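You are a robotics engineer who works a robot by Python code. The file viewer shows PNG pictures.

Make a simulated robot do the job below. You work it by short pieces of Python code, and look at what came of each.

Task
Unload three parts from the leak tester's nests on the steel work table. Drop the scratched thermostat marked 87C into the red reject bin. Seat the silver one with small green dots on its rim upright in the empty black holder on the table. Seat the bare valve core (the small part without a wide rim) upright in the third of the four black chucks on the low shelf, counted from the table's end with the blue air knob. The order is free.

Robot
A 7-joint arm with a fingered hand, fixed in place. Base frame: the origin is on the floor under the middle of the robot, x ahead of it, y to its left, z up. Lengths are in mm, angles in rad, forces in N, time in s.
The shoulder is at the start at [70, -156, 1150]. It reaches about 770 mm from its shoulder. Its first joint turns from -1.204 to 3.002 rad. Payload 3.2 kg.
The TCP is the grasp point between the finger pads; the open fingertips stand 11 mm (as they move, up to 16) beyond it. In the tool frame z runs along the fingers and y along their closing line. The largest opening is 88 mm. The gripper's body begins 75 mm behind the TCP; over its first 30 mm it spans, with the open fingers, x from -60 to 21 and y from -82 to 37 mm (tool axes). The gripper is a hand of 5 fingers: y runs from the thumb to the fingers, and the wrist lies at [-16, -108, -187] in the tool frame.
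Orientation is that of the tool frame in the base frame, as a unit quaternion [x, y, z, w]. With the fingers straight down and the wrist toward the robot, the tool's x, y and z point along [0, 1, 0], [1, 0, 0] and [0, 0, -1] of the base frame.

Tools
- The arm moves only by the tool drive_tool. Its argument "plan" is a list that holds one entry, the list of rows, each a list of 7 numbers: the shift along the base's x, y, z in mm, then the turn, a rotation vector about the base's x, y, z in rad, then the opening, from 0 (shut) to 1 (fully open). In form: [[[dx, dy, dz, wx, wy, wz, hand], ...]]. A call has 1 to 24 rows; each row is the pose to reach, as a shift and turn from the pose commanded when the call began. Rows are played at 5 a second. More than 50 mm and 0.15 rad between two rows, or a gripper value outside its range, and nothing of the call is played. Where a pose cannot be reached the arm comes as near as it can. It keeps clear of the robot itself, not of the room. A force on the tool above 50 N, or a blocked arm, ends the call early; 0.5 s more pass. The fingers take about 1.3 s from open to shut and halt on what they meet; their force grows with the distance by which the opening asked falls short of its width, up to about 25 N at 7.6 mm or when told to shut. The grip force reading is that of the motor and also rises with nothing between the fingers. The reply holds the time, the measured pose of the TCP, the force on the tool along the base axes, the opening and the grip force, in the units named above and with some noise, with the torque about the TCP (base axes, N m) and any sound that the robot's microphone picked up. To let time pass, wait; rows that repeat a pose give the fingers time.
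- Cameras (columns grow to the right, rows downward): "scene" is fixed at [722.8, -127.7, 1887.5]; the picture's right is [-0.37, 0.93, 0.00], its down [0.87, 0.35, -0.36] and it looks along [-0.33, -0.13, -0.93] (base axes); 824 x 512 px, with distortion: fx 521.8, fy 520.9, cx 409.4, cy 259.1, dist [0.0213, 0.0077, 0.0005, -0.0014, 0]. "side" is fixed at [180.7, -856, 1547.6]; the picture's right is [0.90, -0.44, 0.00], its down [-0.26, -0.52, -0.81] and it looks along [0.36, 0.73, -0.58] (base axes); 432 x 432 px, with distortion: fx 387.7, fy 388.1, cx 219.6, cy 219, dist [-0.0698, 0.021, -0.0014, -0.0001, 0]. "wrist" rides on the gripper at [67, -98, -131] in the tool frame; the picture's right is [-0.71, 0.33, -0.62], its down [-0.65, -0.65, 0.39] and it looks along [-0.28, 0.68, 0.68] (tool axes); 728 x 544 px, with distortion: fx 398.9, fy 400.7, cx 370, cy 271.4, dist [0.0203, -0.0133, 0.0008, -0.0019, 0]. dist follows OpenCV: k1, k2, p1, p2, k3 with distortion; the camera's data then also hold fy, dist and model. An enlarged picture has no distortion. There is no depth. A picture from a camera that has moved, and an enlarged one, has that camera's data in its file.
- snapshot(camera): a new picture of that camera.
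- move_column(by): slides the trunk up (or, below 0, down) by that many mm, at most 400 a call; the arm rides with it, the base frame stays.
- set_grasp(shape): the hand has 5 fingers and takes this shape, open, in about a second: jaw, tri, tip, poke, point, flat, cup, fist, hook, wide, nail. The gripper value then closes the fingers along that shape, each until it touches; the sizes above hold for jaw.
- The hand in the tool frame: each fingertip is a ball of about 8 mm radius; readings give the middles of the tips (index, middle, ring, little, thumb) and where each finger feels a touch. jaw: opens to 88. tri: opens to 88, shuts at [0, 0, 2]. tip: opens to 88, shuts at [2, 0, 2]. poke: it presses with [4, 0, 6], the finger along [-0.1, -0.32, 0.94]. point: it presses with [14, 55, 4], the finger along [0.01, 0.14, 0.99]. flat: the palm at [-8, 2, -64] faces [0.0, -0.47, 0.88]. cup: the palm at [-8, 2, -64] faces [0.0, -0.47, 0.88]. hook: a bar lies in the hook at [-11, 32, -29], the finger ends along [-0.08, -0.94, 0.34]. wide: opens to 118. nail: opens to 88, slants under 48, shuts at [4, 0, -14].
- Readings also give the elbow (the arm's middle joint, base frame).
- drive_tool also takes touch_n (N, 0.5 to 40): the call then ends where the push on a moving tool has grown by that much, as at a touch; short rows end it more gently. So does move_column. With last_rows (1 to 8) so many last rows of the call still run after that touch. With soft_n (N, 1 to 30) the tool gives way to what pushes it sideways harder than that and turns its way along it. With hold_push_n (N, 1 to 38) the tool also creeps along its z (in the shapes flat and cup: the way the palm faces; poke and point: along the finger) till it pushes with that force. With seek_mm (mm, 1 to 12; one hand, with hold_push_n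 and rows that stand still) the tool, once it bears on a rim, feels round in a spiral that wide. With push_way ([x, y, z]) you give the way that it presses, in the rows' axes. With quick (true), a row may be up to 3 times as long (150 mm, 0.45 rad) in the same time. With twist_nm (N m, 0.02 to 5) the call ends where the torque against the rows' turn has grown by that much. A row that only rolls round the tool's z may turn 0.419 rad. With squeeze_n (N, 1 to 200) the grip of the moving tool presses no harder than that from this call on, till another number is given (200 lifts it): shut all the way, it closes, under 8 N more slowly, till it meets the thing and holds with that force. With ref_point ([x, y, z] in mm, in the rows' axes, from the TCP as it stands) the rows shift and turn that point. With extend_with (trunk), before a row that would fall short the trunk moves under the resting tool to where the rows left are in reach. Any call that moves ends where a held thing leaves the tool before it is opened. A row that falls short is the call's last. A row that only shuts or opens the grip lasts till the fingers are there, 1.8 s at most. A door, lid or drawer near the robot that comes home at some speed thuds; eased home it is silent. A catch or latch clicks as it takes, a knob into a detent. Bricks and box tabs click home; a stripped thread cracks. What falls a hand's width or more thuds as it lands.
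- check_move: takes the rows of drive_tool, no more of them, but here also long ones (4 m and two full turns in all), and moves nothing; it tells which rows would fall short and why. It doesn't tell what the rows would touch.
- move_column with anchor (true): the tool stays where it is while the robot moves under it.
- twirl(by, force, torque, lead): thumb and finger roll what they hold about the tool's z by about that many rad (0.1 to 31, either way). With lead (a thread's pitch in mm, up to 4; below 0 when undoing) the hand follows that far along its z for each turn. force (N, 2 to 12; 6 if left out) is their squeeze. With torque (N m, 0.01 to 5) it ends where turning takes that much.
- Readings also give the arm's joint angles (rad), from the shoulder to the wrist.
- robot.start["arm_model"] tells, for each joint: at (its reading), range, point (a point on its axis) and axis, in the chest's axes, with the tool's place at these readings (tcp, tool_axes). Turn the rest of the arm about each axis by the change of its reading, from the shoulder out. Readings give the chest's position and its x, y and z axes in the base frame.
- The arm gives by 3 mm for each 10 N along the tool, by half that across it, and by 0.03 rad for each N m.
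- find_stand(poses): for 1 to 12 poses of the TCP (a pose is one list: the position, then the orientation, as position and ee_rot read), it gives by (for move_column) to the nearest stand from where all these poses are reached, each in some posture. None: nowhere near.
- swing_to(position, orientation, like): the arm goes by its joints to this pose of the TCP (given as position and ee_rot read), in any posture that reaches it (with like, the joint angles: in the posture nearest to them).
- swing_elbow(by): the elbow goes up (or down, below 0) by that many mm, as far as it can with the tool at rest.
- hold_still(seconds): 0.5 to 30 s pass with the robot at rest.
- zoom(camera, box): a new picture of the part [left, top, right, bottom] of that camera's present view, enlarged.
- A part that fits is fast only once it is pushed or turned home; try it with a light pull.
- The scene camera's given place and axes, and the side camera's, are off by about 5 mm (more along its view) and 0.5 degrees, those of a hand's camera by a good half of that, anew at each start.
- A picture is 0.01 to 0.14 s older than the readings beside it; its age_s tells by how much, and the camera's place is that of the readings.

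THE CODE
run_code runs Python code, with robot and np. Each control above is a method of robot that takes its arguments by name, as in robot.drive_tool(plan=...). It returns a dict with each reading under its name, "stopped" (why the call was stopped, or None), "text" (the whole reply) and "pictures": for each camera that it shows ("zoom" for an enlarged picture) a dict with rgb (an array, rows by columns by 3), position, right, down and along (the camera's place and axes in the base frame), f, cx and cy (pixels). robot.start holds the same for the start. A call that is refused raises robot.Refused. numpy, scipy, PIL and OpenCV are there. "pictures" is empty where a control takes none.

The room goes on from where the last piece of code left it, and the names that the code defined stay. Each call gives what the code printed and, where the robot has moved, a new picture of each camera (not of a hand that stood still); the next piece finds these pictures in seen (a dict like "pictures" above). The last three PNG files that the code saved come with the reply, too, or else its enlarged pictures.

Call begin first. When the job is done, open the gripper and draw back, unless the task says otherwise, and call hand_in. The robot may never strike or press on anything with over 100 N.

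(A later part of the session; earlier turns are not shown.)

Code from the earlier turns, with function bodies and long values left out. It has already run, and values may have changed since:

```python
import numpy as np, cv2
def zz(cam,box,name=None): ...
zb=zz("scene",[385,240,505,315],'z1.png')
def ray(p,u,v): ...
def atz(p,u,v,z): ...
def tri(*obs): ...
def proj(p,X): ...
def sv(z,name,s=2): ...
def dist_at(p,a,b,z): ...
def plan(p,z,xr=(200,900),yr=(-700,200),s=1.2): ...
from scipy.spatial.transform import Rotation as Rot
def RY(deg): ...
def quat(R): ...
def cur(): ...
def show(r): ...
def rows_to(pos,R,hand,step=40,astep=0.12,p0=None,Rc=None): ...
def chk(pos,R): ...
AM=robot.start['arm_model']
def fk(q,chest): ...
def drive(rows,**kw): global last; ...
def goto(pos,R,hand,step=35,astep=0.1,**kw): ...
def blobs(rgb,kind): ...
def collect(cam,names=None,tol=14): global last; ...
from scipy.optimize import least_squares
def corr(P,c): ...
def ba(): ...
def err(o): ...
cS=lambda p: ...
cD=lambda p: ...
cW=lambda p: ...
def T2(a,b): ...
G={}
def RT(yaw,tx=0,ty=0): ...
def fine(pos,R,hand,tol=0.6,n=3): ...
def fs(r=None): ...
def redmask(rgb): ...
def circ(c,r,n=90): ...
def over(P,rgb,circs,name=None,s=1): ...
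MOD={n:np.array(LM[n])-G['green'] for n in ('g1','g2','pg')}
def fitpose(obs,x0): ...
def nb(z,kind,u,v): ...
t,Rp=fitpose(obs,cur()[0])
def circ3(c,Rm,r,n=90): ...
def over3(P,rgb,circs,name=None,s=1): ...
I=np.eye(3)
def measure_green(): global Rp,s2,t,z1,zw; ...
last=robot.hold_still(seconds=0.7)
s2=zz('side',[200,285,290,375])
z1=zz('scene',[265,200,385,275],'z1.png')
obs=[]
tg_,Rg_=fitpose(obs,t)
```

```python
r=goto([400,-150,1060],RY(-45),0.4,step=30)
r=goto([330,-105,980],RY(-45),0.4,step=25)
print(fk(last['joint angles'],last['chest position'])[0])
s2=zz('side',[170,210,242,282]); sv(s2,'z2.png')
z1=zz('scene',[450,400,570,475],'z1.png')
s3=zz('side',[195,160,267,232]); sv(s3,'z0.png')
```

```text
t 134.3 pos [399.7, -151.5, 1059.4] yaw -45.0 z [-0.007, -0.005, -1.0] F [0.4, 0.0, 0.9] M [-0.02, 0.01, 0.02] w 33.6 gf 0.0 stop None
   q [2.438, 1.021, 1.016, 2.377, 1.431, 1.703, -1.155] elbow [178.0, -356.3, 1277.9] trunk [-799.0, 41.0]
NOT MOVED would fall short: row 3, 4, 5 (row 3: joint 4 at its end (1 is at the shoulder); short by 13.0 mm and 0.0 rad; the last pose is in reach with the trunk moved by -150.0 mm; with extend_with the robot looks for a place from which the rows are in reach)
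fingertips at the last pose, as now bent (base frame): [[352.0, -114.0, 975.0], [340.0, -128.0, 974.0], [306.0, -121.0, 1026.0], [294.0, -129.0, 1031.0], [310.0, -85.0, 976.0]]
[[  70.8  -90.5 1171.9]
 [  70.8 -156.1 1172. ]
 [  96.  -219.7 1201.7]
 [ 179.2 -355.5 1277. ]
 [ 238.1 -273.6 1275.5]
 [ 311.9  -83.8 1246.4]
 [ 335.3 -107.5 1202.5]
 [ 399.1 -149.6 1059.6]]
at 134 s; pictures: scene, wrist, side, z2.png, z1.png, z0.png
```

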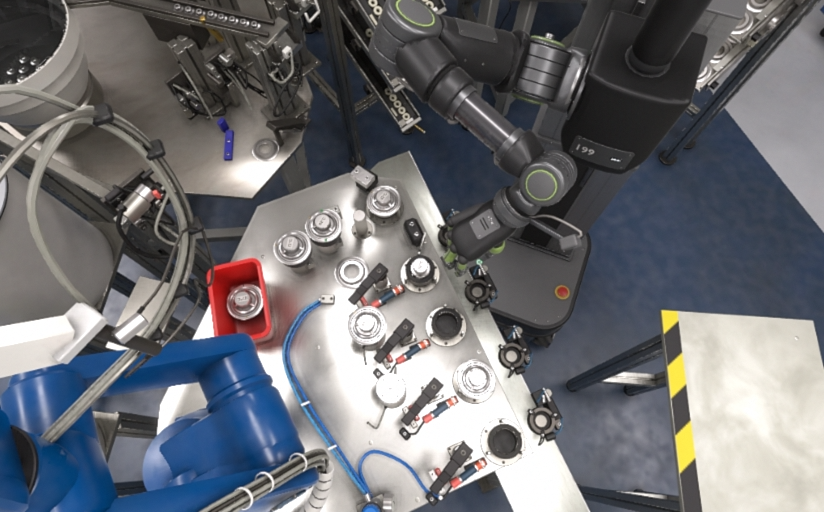

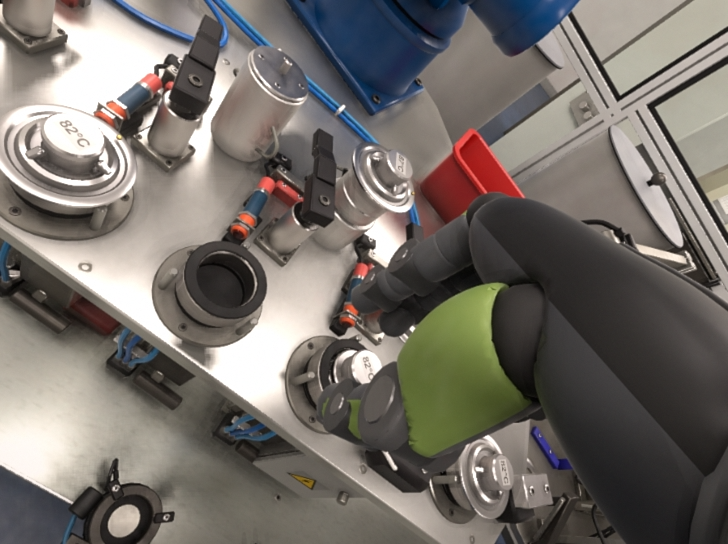

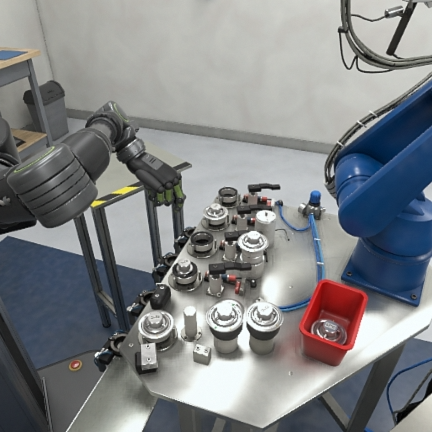

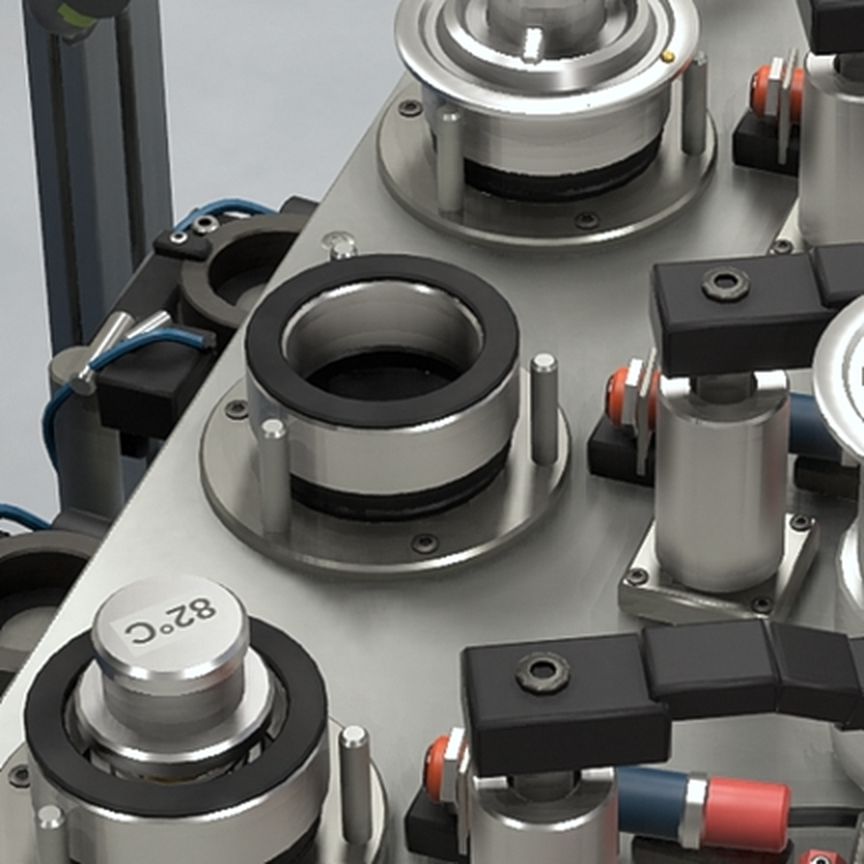

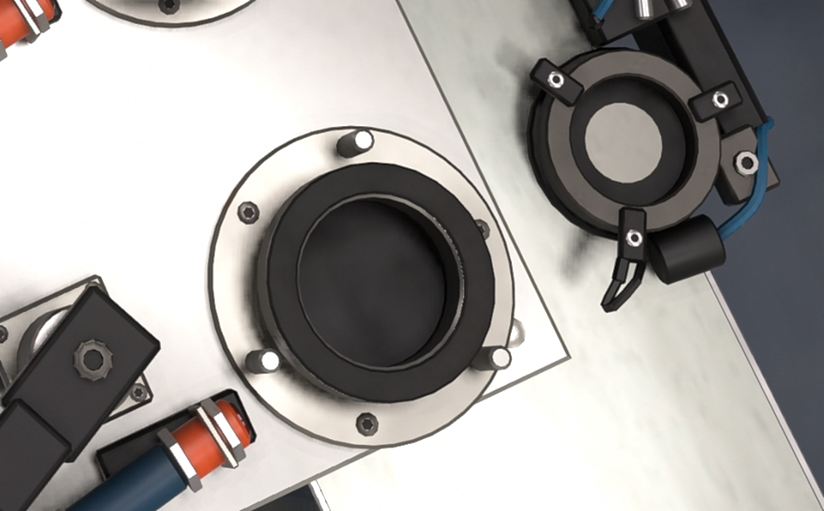

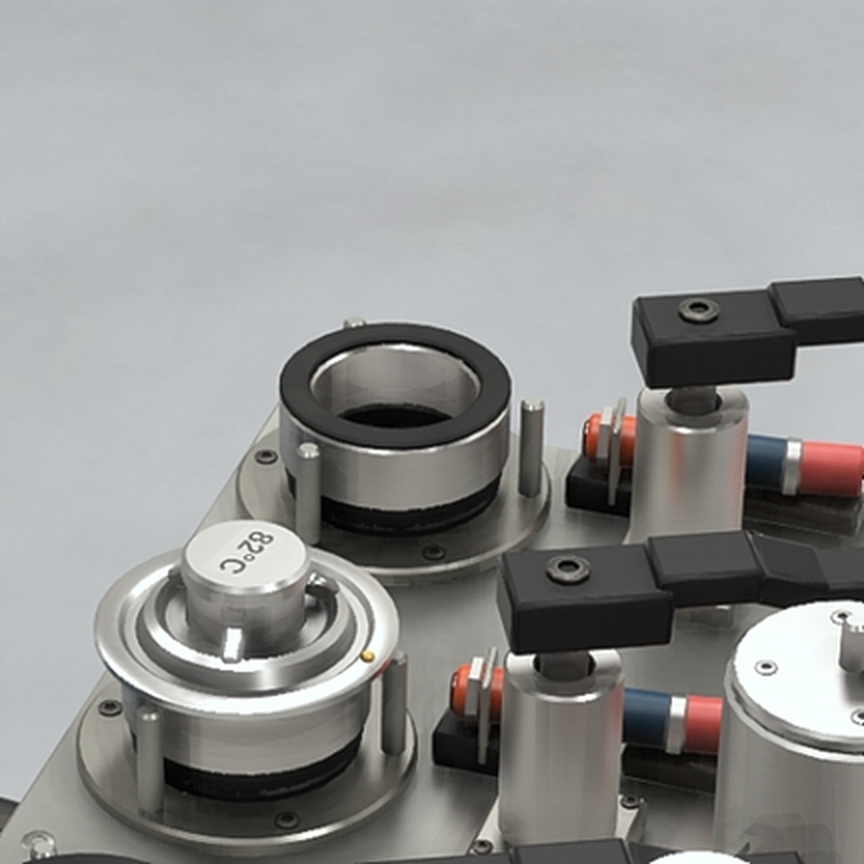

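```python
nest=tri((cS(z1),381,280),(cD(s3),395/2,384/2)); print('nest top',nest,'knob above nest',G['green'][2]-nest[0][2],'knob above holder',tg_[2]-G['holder'][2])
def path_rows(wps,hand,step=45,astep=0.12):
    p0,Rc=cur(); rows=[]; pa,Ra=p0,Rc
    for pos,R in wps:
        pos=np.array(pos,float); w=Rot.from_matrix(R@Ra.T).as_rotvec()
        n=int(max(1,np.ceil(np.linalg.norm(pos-pa)/step),np.ceil(np.linalg.norm(w)/astep)))
        for i in range(1,n+1):
            Ri=Rot.from_rotvec(w*i/n).as_matrix()@Ra
            rows.append([*(pa+(pos-pa)*i/n-p0).tolist(),*Rot.from_matrix(Ri@Rc.T).as_rotvec().tolist(),hand])
        pa,Ra=pos,R
    return rows
for y in (-45,-60,-70):
    for wps in ([[399,-240,1030],[399,-240,955]],[[399,-240,1030],[380,-90,1030],[370,-85,930],[335,-119,830],[335,-119,770]],[[335,-119,1030],[335,-119,770]]):
        rows=path_rows([(w,RY(y)) for w in wps],0.4)
        print(y,wps,len(rows),robot.check_move(plan=[rows])['text'].split('fingertips')[0][:230])
RL=np.array(AM['range'])
def ik_family(pos,R,chest,q0):
    out=[]
    for q1 in np.arange(0.6,2.96,0.2):
        def res(x):
            pts,Rr=fk(np.r_[q1,x],chest); return np.r_[pts[-1]-pos,200*Rot.from_matrix(Rr@R.T).as_rotvec()]
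        s=least_squares(res,np.clip(q0[1:],RL[1:,0]+.01,RL[1:,1]-.01),bounds=(RL[1:,0],RL[1:,1]))
        if s.cost<0.5: out.append((np.r_[q1,s.x].round(2).tolist(),fk(np.r_[q1,s.x],chest)[0][3].round().tolist()))
    return out
for y in (-45,-65):
    print(y)
    for o in ik_family(np.array([335,-119,770.]),RY(y),last['chest position'],np.array(last['joint angles'])): print('  ',o)
```

```text
nest top (array([641.4,  12.5, 930.8]), [0.3, 0.3]) knob above nest 22.902199978651993 knob above holder 23.949923041134298
-45 [[399, -240, 1030], [399, -240, 955]] 5 every row is in reach

-45 [[399, -240, 1030], [380, -90, 1030], [370, -85, 930], [335, -119, 830], [335, -119, 770]] 15 every row is in reach

-45 [[335, -119, 1030], [335, -119, 770]] 8 would fall short: row 2, 3, 4, 5, 6, 7, 8 (row 2: joint 4 at its end (1 is at the shoulder); short by 35.0 mm and 0.0 rad; another posture of the arm reaches the last pose; with extend_with the robot looks for a place from which t
-60 [[399, -240, 1030], [399, -240, 955]] 5 every row is in reach

-60 [[399, -240, 1030], [380, -90, 1030], [370, -85, 930], [335, -119, 830], [335, -119, 770]] 15 every row is in reach

-60 [[335, -119, 1030], [335, -119, 770]] 9 every row is in reach

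-70 [[399, -240, 1030], [399, -240, 955]] 6 every row is in reach

-70 [[399, -240, 1030], [380, -90, 1030], [370, -85, 930], [335, -119, 830], [335, -119, 770]] 16 every row is in reach

-70 [[335, -119, 1030], [335, -119, 770]] 10 every row is in reach

-45
   ([0.6, 0.93, 1.66, 2.23, 0.14, 1.75, -0.99], [170.0, -338.0, 1032.0])
   ([0.8, 0.93, 1.46, 2.23, 0.23, 1.73, -0.89], [192.0, -338.0, 1050.0])
   ([1.0, 0.9, 1.26, 2.23, 0.32, 1.71, -0.79], [214.0, -334.0, 1070.0])
   ([1.2, 0.84, 1.07, 2.23, 0.42, 1.66, -0.68], [237.0, -326.0, 1093.0])
   ([1.4, 0.75, 0.88, 2.23, 0.53, 1.6, -0.55], [261.0, -310.0, 1121.0])
   ([1.6, 0.59, 0.68, 2.23, 0.66, 1.49, -0.39], [288.0, -280.0, 1157.0])
   ([1.8, 0.32, 0.5, 2.23, 0.82, 1.3, -0.19], [310.0, -222.0, 1203.0])
   ([2.0, -0.14, 0.33, 2.23, 1.01, 0.96, 0.1], [304.0, -112.0, 1250.0])
-65
   ([0.6, 0.79, 1.73, 2.12, 0.29, 1.95, -0.74], [185.0, -313.0, 1014.0])
   ([0.8, 0.8, 1.53, 2.12, 0.43, 1.91, -0.62], [209.0, -314.0, 1036.0])
   ([1.0, 0.78, 1.33, 2.12, 0.55, 1.85, -0.51], [233.0, -311.0, 1060.0])
   ([1.2, 0.72, 1.14, 2.12, 0.68, 1.77, -0.4], [256.0, -302.0, 1088.0])
   ([1.4, 0.63, 0.94, 2.12, 0.82, 1.67, -0.29], [279.0, -285.0, 1119.0])
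   ([1.6, 0.48, 0.75, 2.12, 0.97, 1.52, -0.16], [300.0, -254.0, 1158.0])
   ([1.8, 0.24, 0.56, 2.12, 1.15, 1.29, -0.04], [315.0, -200.0, 1205.0])
   ([2.0, -0.17, 0.38, 2.12, 1.4, 0.93, 0.09], [303.0, -105.0, 1250.0])
at 134 s; pictures: scene, wrist, side
```

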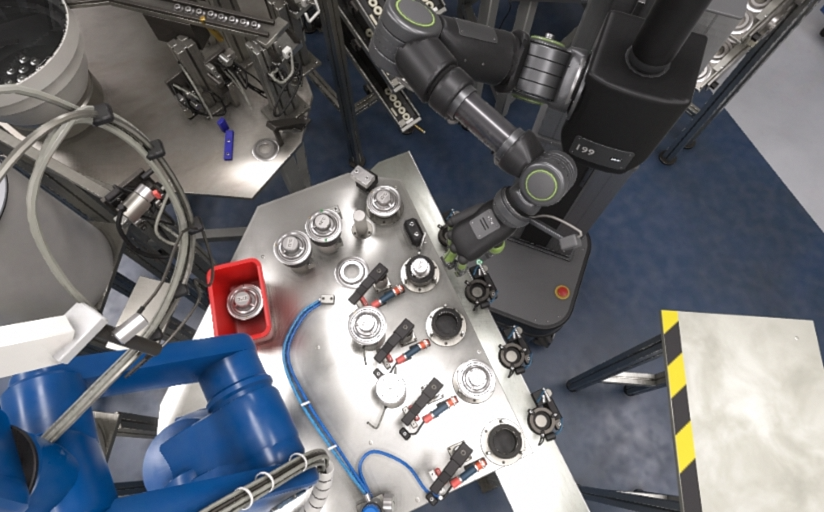

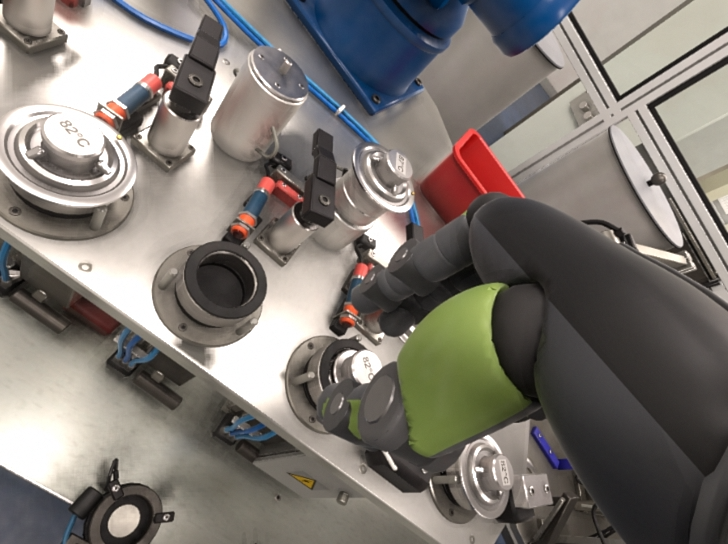

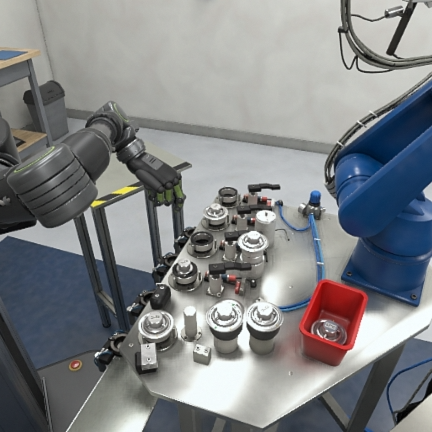

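```python
def path(wps,hand,step=25,astep=0.08,tail=0,**kw):
    rows=path_rows(wps,hand,step,astep); rows+= [rows[-1]]*tail
    c=robot.check_move(plan=[rows])['text']
    if 'every row is in reach' not in c:
        print('NOT MOVED',c[:500]); return None
    return drive(rows,**kw)
path([([350,-95,1030],RY(-60)),([345,-95,930],RY(-60))],0.4)
print(fk(last['joint angles'],last['chest position'])[0])
```

```text
t 136.5 pos [345.0, -92.6, 927.4] yaw -59.9 z [0.004, 0.007, -1.0] F [-0.3, 0.6, -0.4] M [0.01, 0.02, 0.01] w 34.1 gf 0.0 stop None
   q [2.162, 0.517, 0.88, 2.391, 1.426, 1.557, -0.354] elbow [264.9, -259.5, 1285.4] trunk [-799.0, 41.0]
[[  69.5  -90.  1174. ]
 [  69.5 -155.6 1174.1]
 [ 123.3 -192.5 1210.2]
 [ 267.6 -259.6 1285.7]
 [ 288.5 -176.  1233.2]
 [ 274.2   -7.7 1115.8]
 [ 291.2  -36.  1071.8]
 [ 343.6  -91.6  928.8]]
at 137 s; pictures: scene, wrist, side
```

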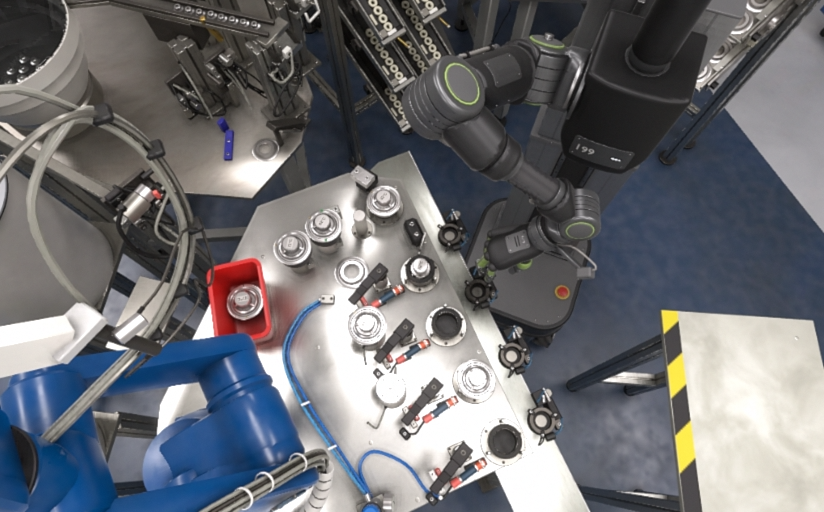

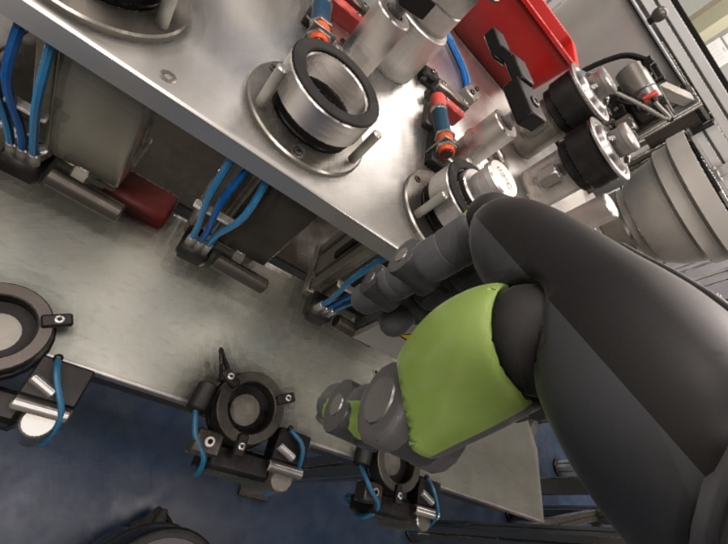

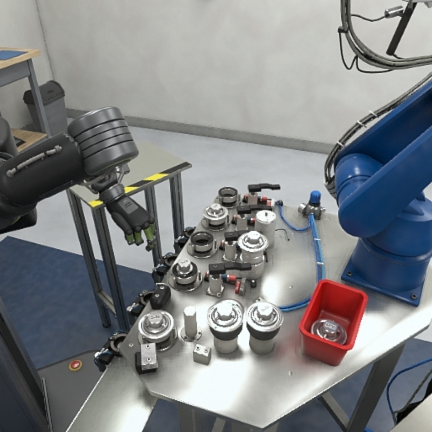

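```python
robot.hold_still(seconds=0.5)
w1=zz('wrist',[170,340,330,480],'z0.png')
path([([335,-105,860],RY(-60)),([328,-108,805],RY(-60))],0.4,step=15,touch_n=4)
print(fk(last['joint angles'],last['chest position'])[0])
last=robot.hold_still(seconds=0.5)
w2=zz('wrist',[200,270,440,480],'z1.png')
s2=zz('side',[110,215,210,345]); sv(s2,'z2.png')
```

```text
t 142.4 pos [328.7, -109.3, 806.0] yaw -59.8 z [0.001, -0.002, -1.0] F [0.7, -0.3, 0.6] M [-0.01, 0.01, -0.02] w 34.1 gf 0.1 stop None
   q [1.841, 0.337, 0.648, 2.246, 1.11, 1.417, -0.113] elbow [309.4, -223.8, 1218.6] trunk [-799.0, 41.0]
[[  69.2  -90.2 1174. ]
 [  69.2 -155.8 1174.1]
 [ 137.  -180.5 1192.9]
 [ 306.6 -222.  1216.7]
 [ 309.2 -156.2 1140.3]
 [ 257.4  -22.3  993. ]
 [ 274.1  -51.   949.2]
 [ 325.6 -108.1  806.5]]
at 143 s; pictures: scene, wrist, side, z0.png, z1.png, z2.png
```

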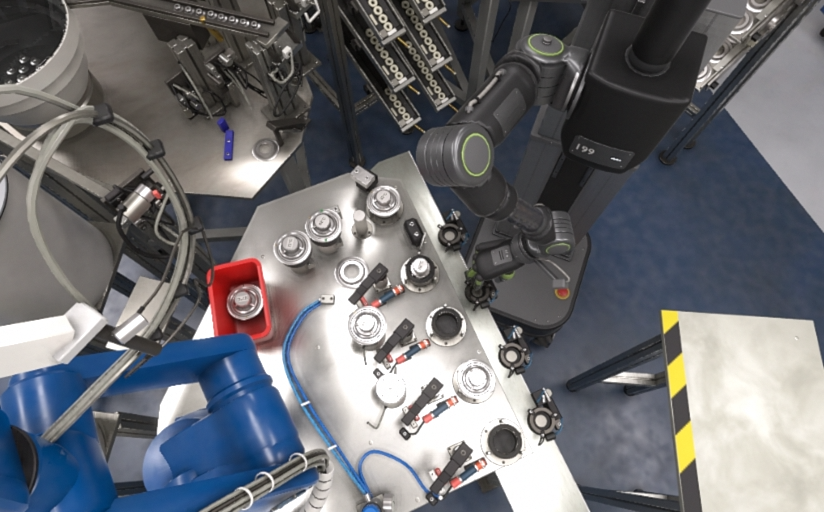

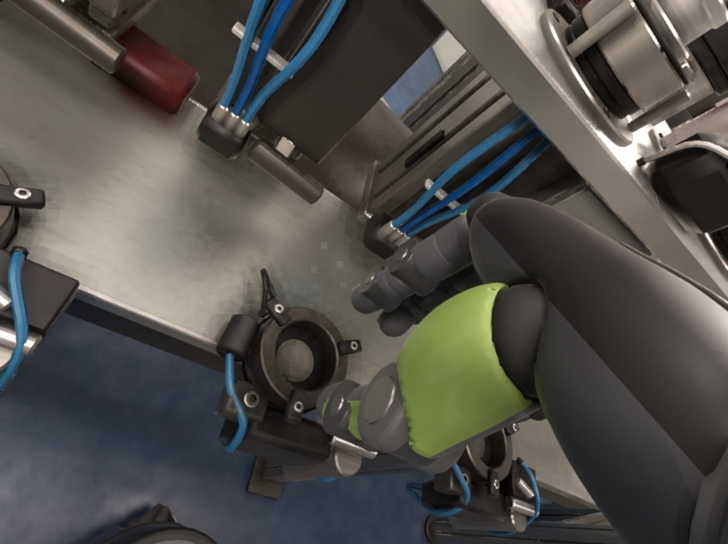

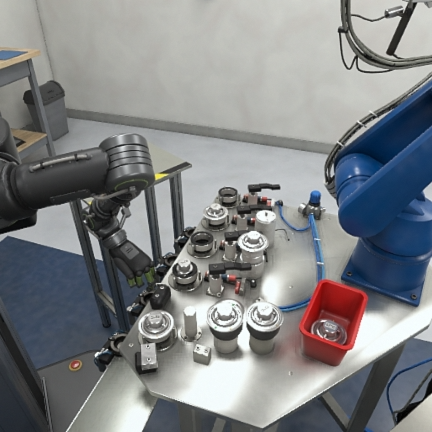

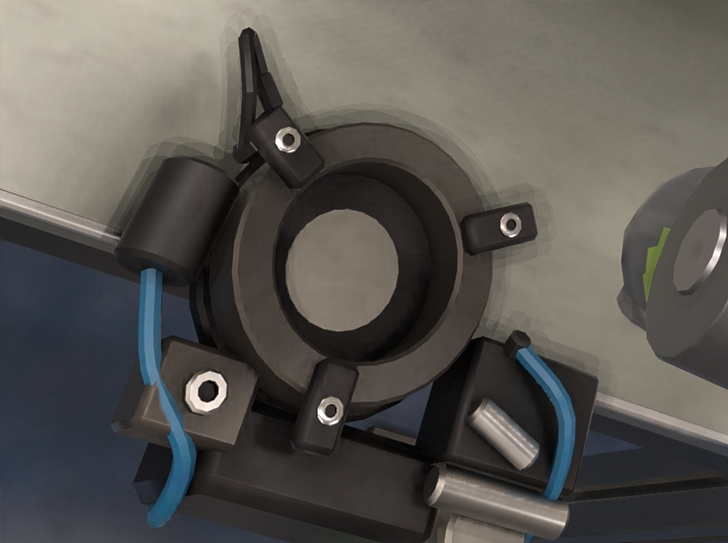

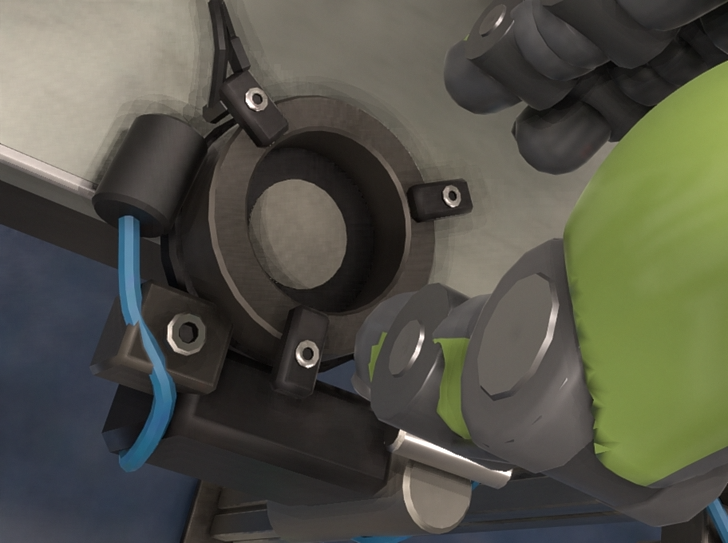

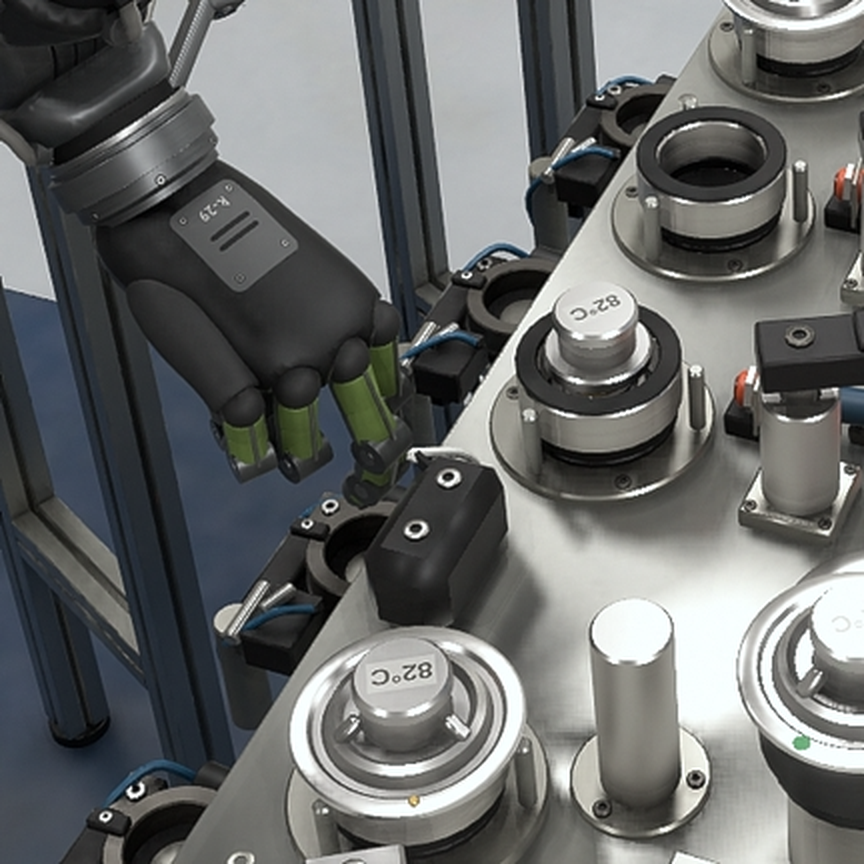

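```python
CH={}
for n,a,b,c_ in [('A',(288,140),(256,98),(631,421)),('B',(511,225),(452,195),(566,289)),('C',(330,411),(307,353),(714,306)),('D',(207,391),(186,333),(739,365)),('floor',(342,269),(298,234),(630,354))]:
    X,e=tri((cW(w1),*a),(cW(w2),*b),(cS(zb),*c_)); X2,e2=tri((cW(w1),*a),(cS(zb),*c_)); X3,e3=tri((cW(w2),*b),(cS(zb),*c_))
    CH[n]=X; print(n,X,e,X2,X3)
cc=(CH['A']+CH['B']+CH['C'])/3; print(cc,[np.linalg.norm(CH[k]-cc) for k in 'ABC'])
cs=[(cc-[0,0,4.5],I,18.25,(0,255,0)),(cc-[0,0,4.5],I,26.5,(0,255,0)),(CH['floor'],I,12,(255,0,0))]
over3(cW(w1),w1['rgb'],cs,'z0.png');over3(cW(w2),w2['rgb'],cs,'z1.png');
path([([335,-100,860],RY(-60)),([345,-95,930],RY(-60)),([355,-105,1020],RY(-60)),([395,-225,1030],RY(-60))],0.5,step=25)
c=G['core']; tg=c-RY(-60)[:,1]*3.0
path([([tg[0],tg[1],990],RY(-60))],0.5,step=15,tail=2)
last=robot.hold_still(seconds=0.5); show(last)
zw=zz('wrist',[200,260,440,460])
over3(cW(zw),zw['rgb'],[(c,I,13.0,(255,0,0)),([c[0],c[1],930.8],I,28.3,(0,255,0))],'z2.png');
```

```text
A [ 364.4 -111.6  753.4] [0.7, 1.3, 0.6] [ 364.9 -111.3  753. ] [ 364.1 -111.9  753.5]
B [ 328.9 -146.7  753.9] [0.8, 1.2, 0.4] [ 329.2 -146.6  753. ] [ 328.6 -147.   754.1]
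C [316.2 -98.3 753.7] [0.8, 1.3, 0.5] [316.6 -98.2 752.7] [315.9 -98.6 753.9]
D [329.6 -83.7 743.6] [0.9, 1.3, 0.4] [330.1 -83.4 743.4] [329.2 -84.  743.5]
floor [ 336.5 -119.1  735.1] [1.0, 1.4, 0.4] [ 337.  -118.9  734.7] [ 336.  -119.4  735.1]
[ 336.5 -118.9  753.7] [np.float64(28.817079528887355), np.float64(28.837906953992377), np.float64(28.86296008405098)]
t 146.7 pos [393.4, -224.4, 1029.1] yaw -60.2 z [0.001, -0.002, -1.0] F [1.1, -0.3, -0.2] M [-0.03, 0.02, -0.02] w 43.0 gf 0.0 stop None
   q [2.587, 1.194, 0.709, 2.389, 1.309, 1.74, -1.073] elbow [145.1, -380.8, 1253.8] trunk [-799.0, 41.0]
t 147.9 pos [395.7, -237.4, 989.4] yaw -59.7 z [-0.001, -0.002, -1.0] F [-0.1, -0.1, 0.4] M [-0.01, 0.0, 0.0] w 43.0 gf 0.0 stop None
   q [2.525, 1.236, 0.611, 2.396, 1.168, 1.667, -1.061] elbow [146.4, -384.9, 1239.7] trunk [-799.0, 41.0]
t 148.4 pos [395.9, -237.5, 989.6] yaw -59.7 z [0.0, 0.0, -1.0] F [-0.1, -0.1, 0.0] M [0.0, 0.02, 0.01] w 43.0 gf 0.1 stop None
   q [2.527, 1.236, 0.611, 2.396, 1.168, 1.667, -1.061] elbow [146.4, -384.9, 1239.7] trunk [-799.0, 41.0]
at 148 s; pictures: scene, wrist, side, z0.png, z1.png, z2.png
```

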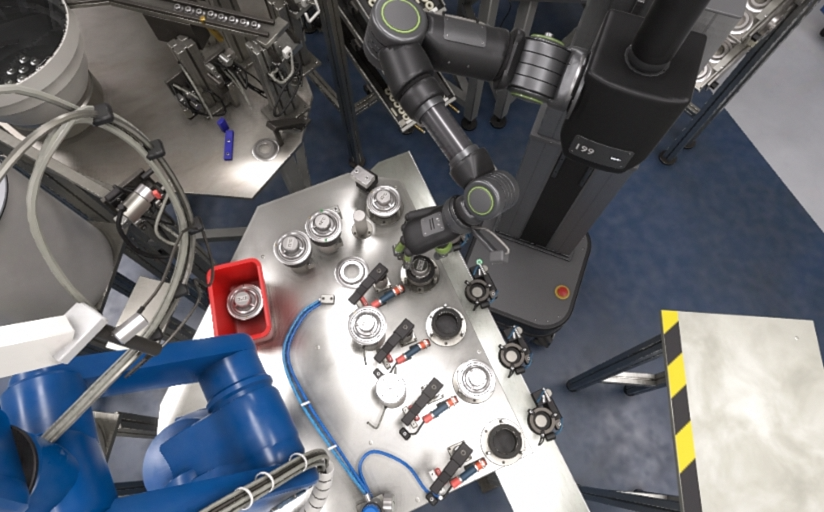

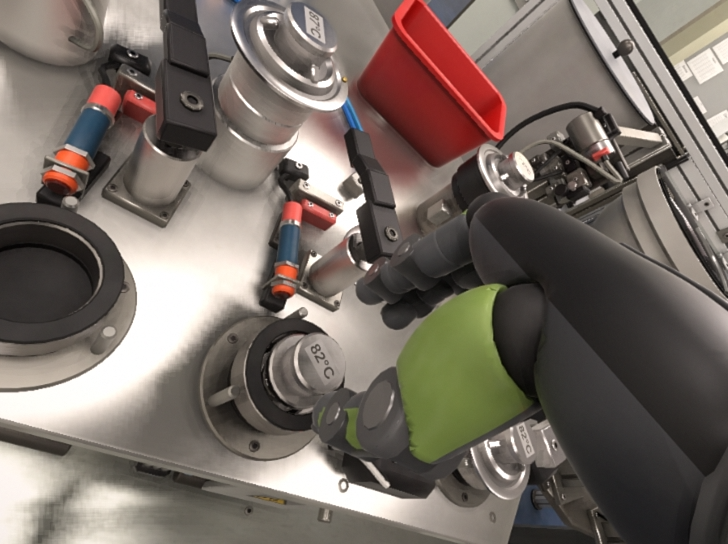

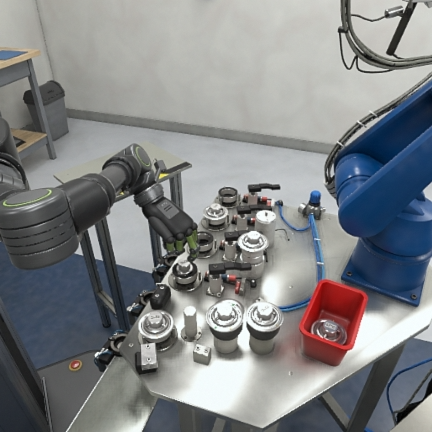

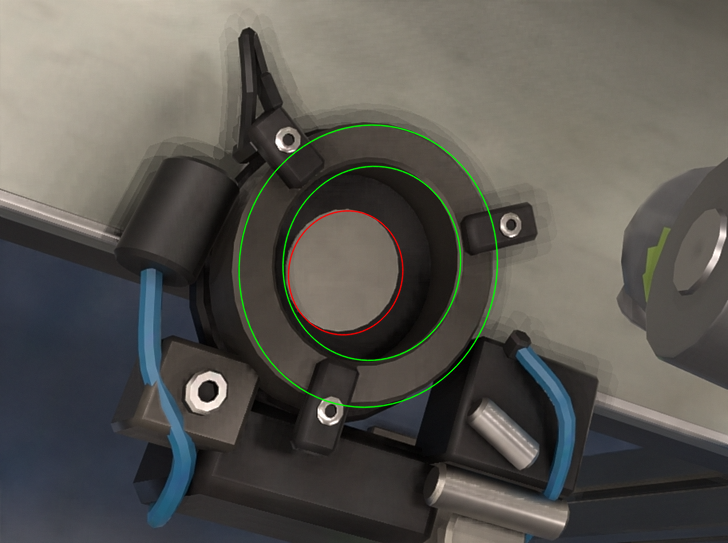

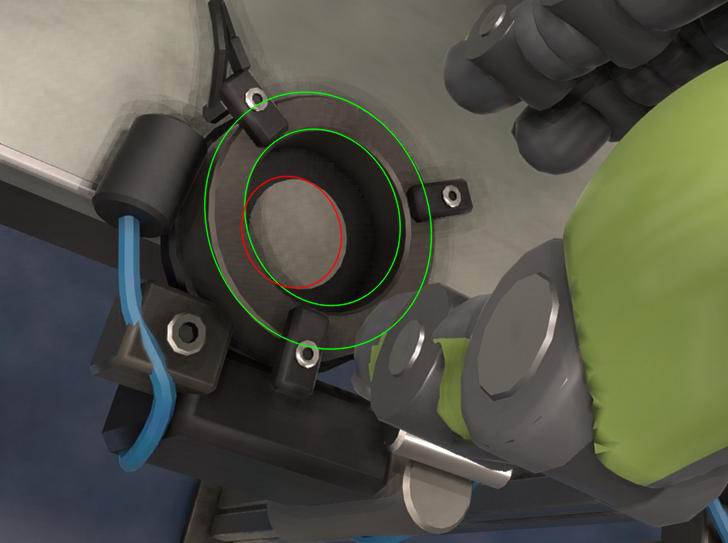

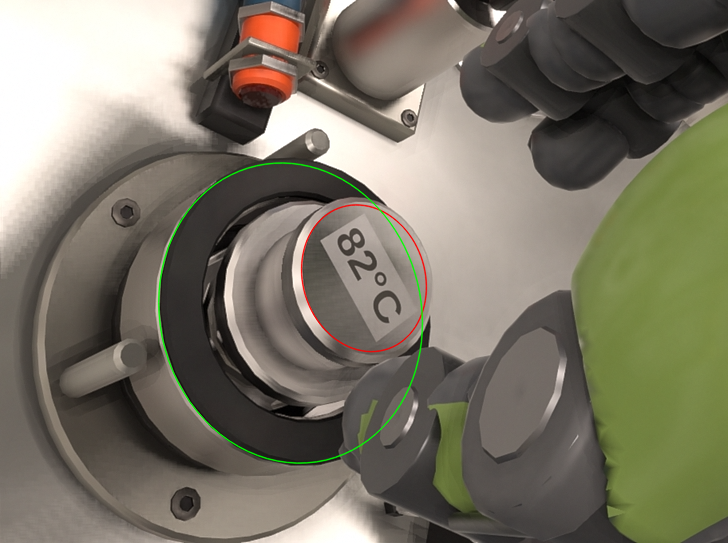

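```python
p,R=cur(); tg=c-R[:,1]*3.0; d=tg-p
drive([[d[0],d[1],-10,0,0,0,0.5],[d[0],d[1],-20,0,0,0,0.5],[d[0],d[1],-22,0,0,0,0.5],[d[0],d[1],-22,0,0,0,0.5]])
p,R=cur(); dz=953.6-p[2]
drive([[0,0,dz*i/5,0,0,0,0.5] for i in range(1,6)]+[[0,0,dz,0,0,0,0.5]]*3,touch_n=3.0); fs()
last=robot.hold_still(seconds=0.5); show(last)
# camera in the tool frame, averaged
def toolcam(z,pose=None):
    Pn=dict(z); Pn['position']=np.array([67,-98,-131.]); 
    Pn['right'],Pn['down'],Pn['along']=CAMT
    Pn['position']=CAMP
    return cW(Pn)
ps=[];rs=[]
for i in range(4):
    s=robot.snapshot(camera='wrist'); P=s['pictures']['wrist']; pp=np.array(s.get('position',last['position'])); RR=Rot.from_quat(s.get('ee_rot',last['ee_rot'])).as_matrix()
    ps.append(RR.T@(P['position']-pp)); rs.append([RR.T@P[k] for k in ('right','down','along')])
print(np.array(ps)); CAMP=np.mean(ps,0); CAMT=np.mean(rs,0)
zw=zz('wrist',[230,250,470,450])
over3(toolcam(zw),zw['rgb'],[([0,3,0],I,13.0,(255,0,0))],'z0.png');
```

```text
t 149.2 pos [398.8, -236.3, 969.3] yaw -59.7 z [0.0, 0.0, -1.0] F [0.8, 0.1, -1.3] M [0.03, 0.01, -0.04] w 43.0 gf 0.0 stop None
   q [2.429, 1.223, 0.62, 2.386, 1.103, 1.632, -1.019] elbow [152.5, -382.8, 1235.1] trunk [-799.0, 41.0]
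t 151.0 pos [397.8, -236.9, 953.3] yaw -59.7 z [0.0, 0.0, -1.0] F [-0.2, -0.3, -0.4] M [0.01, 0.0, -0.02] w 43.0 gf 0.0 stop None
   q [2.393, 1.21, 0.595, 2.382, 1.065, 1.599, -0.986] elbow [158.9, -383.5, 1235.7] trunk [-799.0, 41.0]
   tips [[9.1, 29.7, 2.9], [-8.3, 29.9, 4.1], [-27.8, -4.2, -48.6], [-41.9, -7.2, -52.2], [-0.2, -29.6, 2.1]] ['mean force: [0.15, 0.14, 0.36]']
t 151.5 pos [397.7, -236.9, 953.3] yaw -59.7 z [0.0, 0.0, -1.0] F [-0.2, 1.5, -0.8] M [-0.03, 0.01, -0.01] w 43.0 gf 0.0 stop None
   q [2.393, 1.21, 0.595, 2.382, 1.065, 1.599, -0.986] elbow [158.9, -383.5, 1235.7] trunk [-799.0, 41.0]
[[  66.6  -98.3 -131.1]
 [  66.6  -98.3 -131.1]
 [  66.6  -98.3 -131.1]
 [  66.6  -98.3 -131.1]]
at 152 s; pictures: scene, wrist, side, z0.png
```

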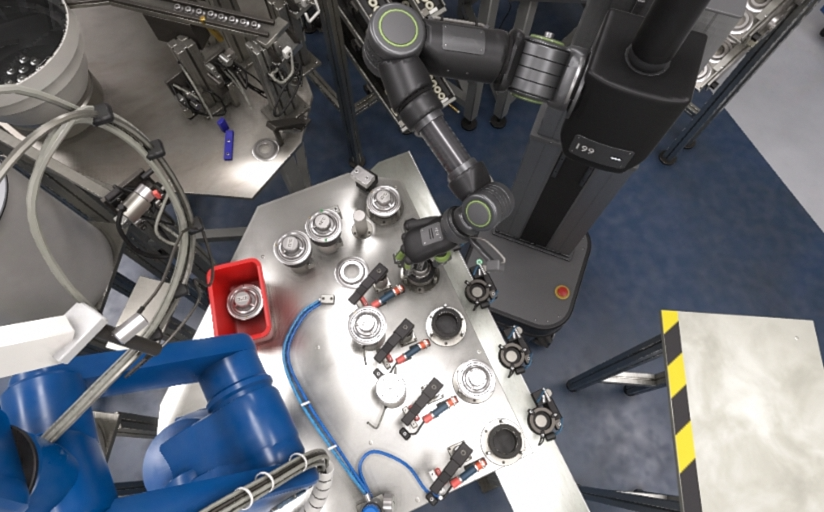

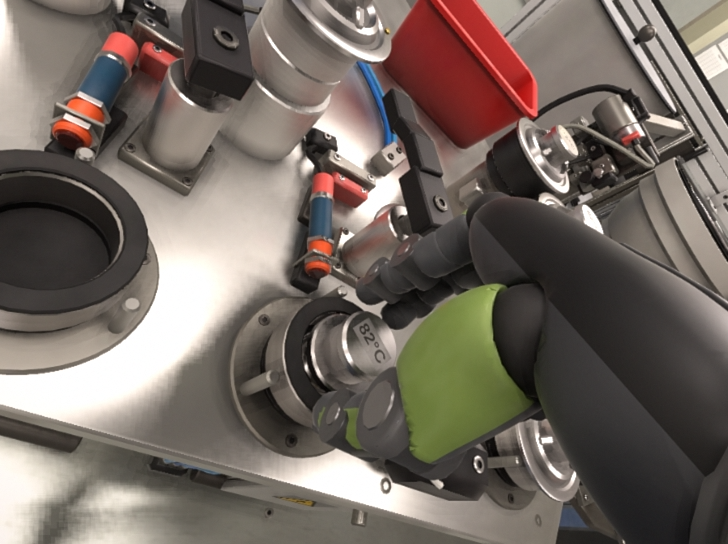

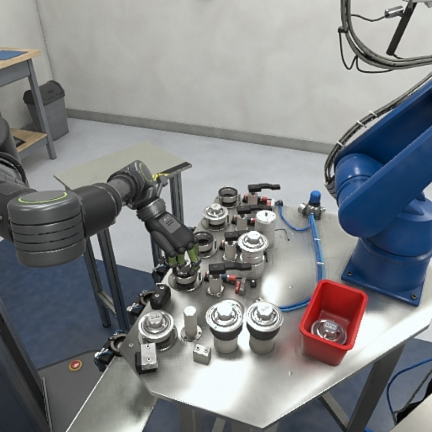

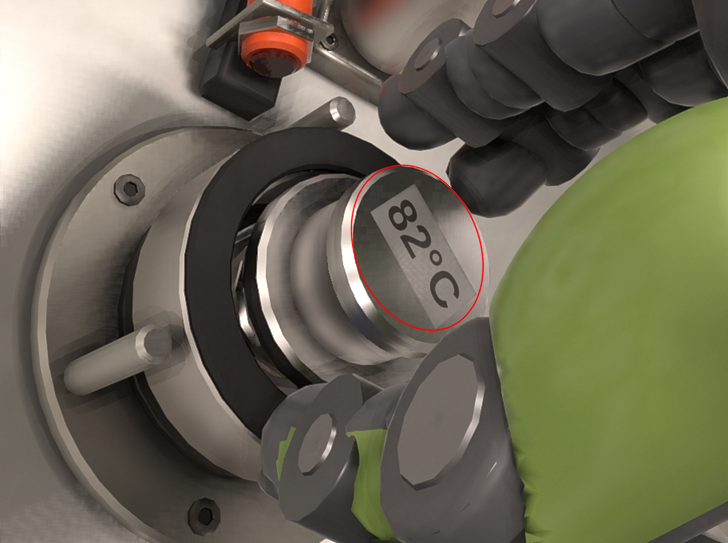

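```python
drive([[0,0,0,0,0,0,0.0]]*3,squeeze_n=18); fs()
last=robot.hold_still(seconds=1.0); show(last); fs()
zw=zz('wrist',[230,250,470,450])
over3(toolcam(zw),zw['rgb'],[([0,3,0],I,13.0,(255,0,0))],'z0.png');
s2=zz('side',[150,230,222,302]); sv(s2,'z2.png')
```

```text
t 153.4 pos [397.7, -236.7, 953.1] yaw -59.7 z [0.0, 0.0, -1.0] F [-0.3, 0.9, -0.2] M [0.02, -0.01, -0.01] w 23.7 gf 12.7 stop None
   q [2.393, 1.21, 0.595, 2.382, 1.065, 1.599, -0.986] elbow [158.9, -383.5, 1235.7] trunk [-799.0, 41.0]
   tips [[9.4, 17.7, 3.0], [-10.1, 18.3, 3.7], [-28.0, -4.1, -48.4], [-42.2, -7.1, -54.4], [0.3, -19.4, 2.1]] ['mean force: [0.26, -0.38, 0.22]', 'touch: [[7.2, 14.6, 1.4], [-7.3, 13.3, 3.2], -, -, [0.0, -14.6, 2.1]]']
t 154.4 pos [397.9, -237.0, 953.2] yaw -59.7 z [0.0, 0.0, -1.0] F [1.1, 0.3, -0.4] M [0.01, -0.02, 0.0] w 21.7 gf 12.2 stop None
   q [2.393, 1.21, 0.595, 2.382, 1.065, 1.599, -0.986] elbow [156.9, -382.7, 1235.3] trunk [-799.0, 41.0]
   tips [[9.7, 16.6, 3.3], [-10.1, 17.4, 2.7], [-28.5, -4.5, -53.7], [-42.1, -7.7, -58.9], [-0.3, -20.3, 1.6]] ['mean force: [0.11, -0.08, -0.03]', 'touch: [[7.2, 13.2, 1.1], [-6.9, 13.2, 3.0], -, -, [0.3, -14.1, 1.8]]']
at 154 s; pictures: scene, wrist, side, z0.png, z2.png
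```

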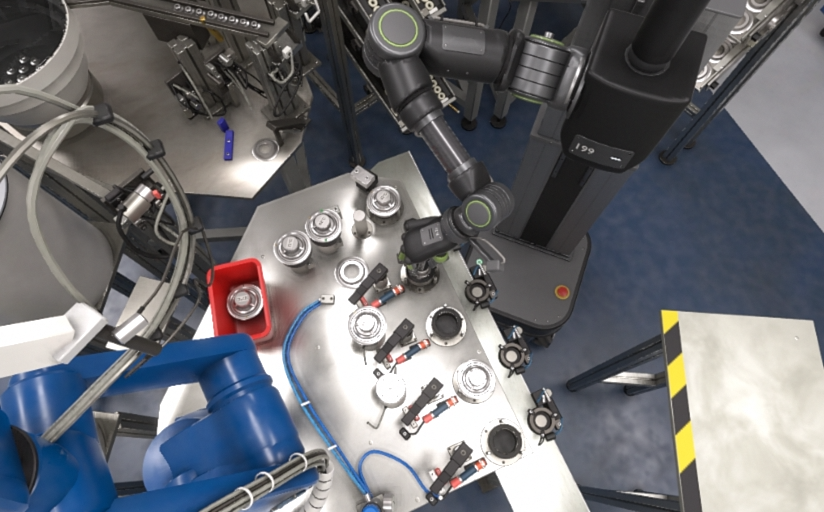

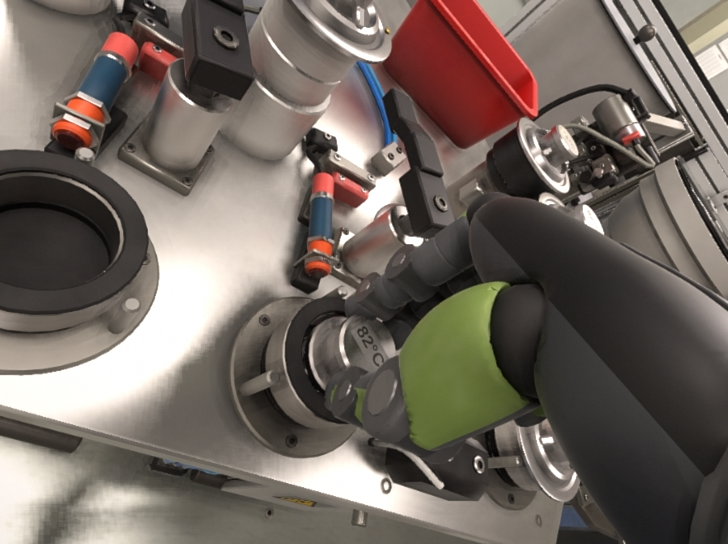

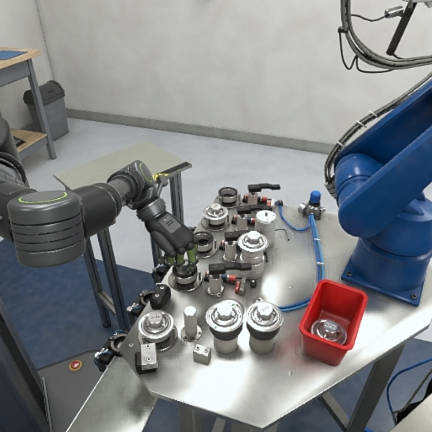

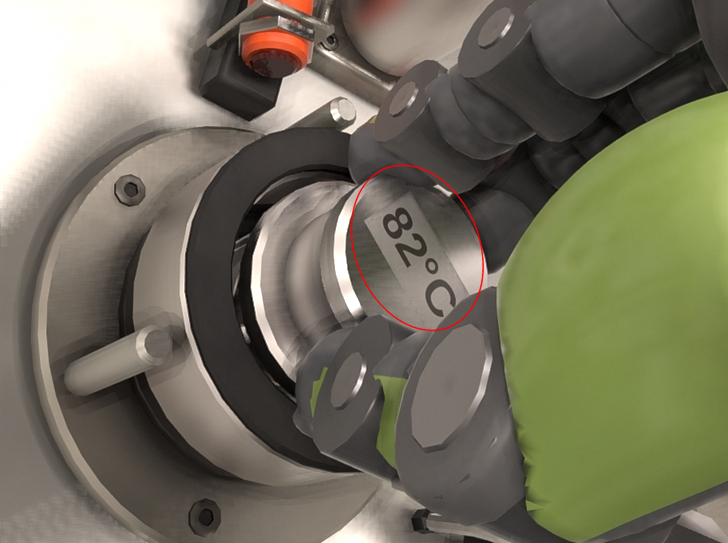

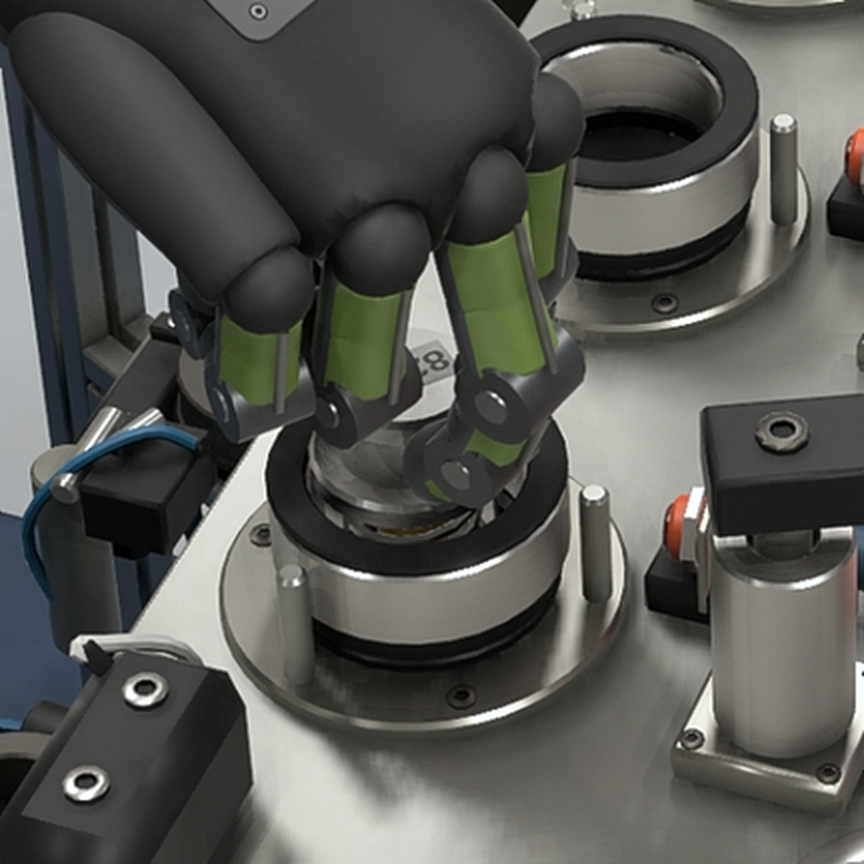

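```python
drive([[0,0,2*i,0,0,0,0.0] for i in range(1,6)]+[[0,0,10,0,0,0,0.0]]*3); fs()
if last['grip_force']>6 and last['gripper_width']>17:
    drive([[0,0,5*i,0,0,0,0.0] for i in range(1,13)]+[[0,0,60,0,0,0,0.0]]*3); fs()
zw=zz('wrist',[250,270,450,430],'z0.png')
s2=zz('side',[150,215,222,287]); sv(s2,'z2.png')
z1=zz('scene',[365,220,485,295],'z1.png')
```

```text
t 156.5 pos [398.8, -237.1, 962.3] yaw -59.7 z [0.0, 0.0, -1.0] F [-0.2, -0.4, -0.3] M [0.0, -0.04, 0.0] w 25.0 gf 12.3 stop None
   q [2.419, 1.222, 0.604, 2.386, 1.086, 1.618, -1.009] elbow [152.7, -384.3, 1235.0] trunk [-799.0, 41.0]
   tips [[9.5, 18.3, 2.6], [-10.1, 17.4, 2.7], [-28.3, -3.4, -55.1], [-42.1, -6.5, -60.1], [0.9, -19.8, 2.2]] ['mean force: [-0.2, 0.03, -0.42]', 'touch: [[6.7, 13.7, 3.0], [-6.5, 12.0, 2.8], -, -, [1.4, -13.8, 2.3]]']
t 159.6 pos [398.4, -236.6, 1023.2] yaw -59.7 z [0.0, 0.0, -1.0] F [-0.3, 0.7, -0.7] M [-0.01, 0.0, -0.01] w 23.0 gf 17.5 stop None
   q [2.564, 1.25, 0.696, 2.379, 1.244, 1.733, -1.124] elbow [137.4, -384.1, 1242.9] trunk [-799.0, 41.0]
   tips [[9.1, 17.7, 3.1], [-10.1, 17.4, 2.7], [-28.4, -2.6, -55.7], [-41.6, -4.3, -59.4], [-1.1, -19.2, 1.9]] ['mean force: [0.16, -0.02, -0.62]', 'touch: [[6.5, 13.1, 3.1], [-7.5, 12.8, 2.9], -, -, [-0.2, -13.9, 2.0]]']
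at 160 s; pictures: scene, wrist, side, z0.png, z2.png, z1.png
```

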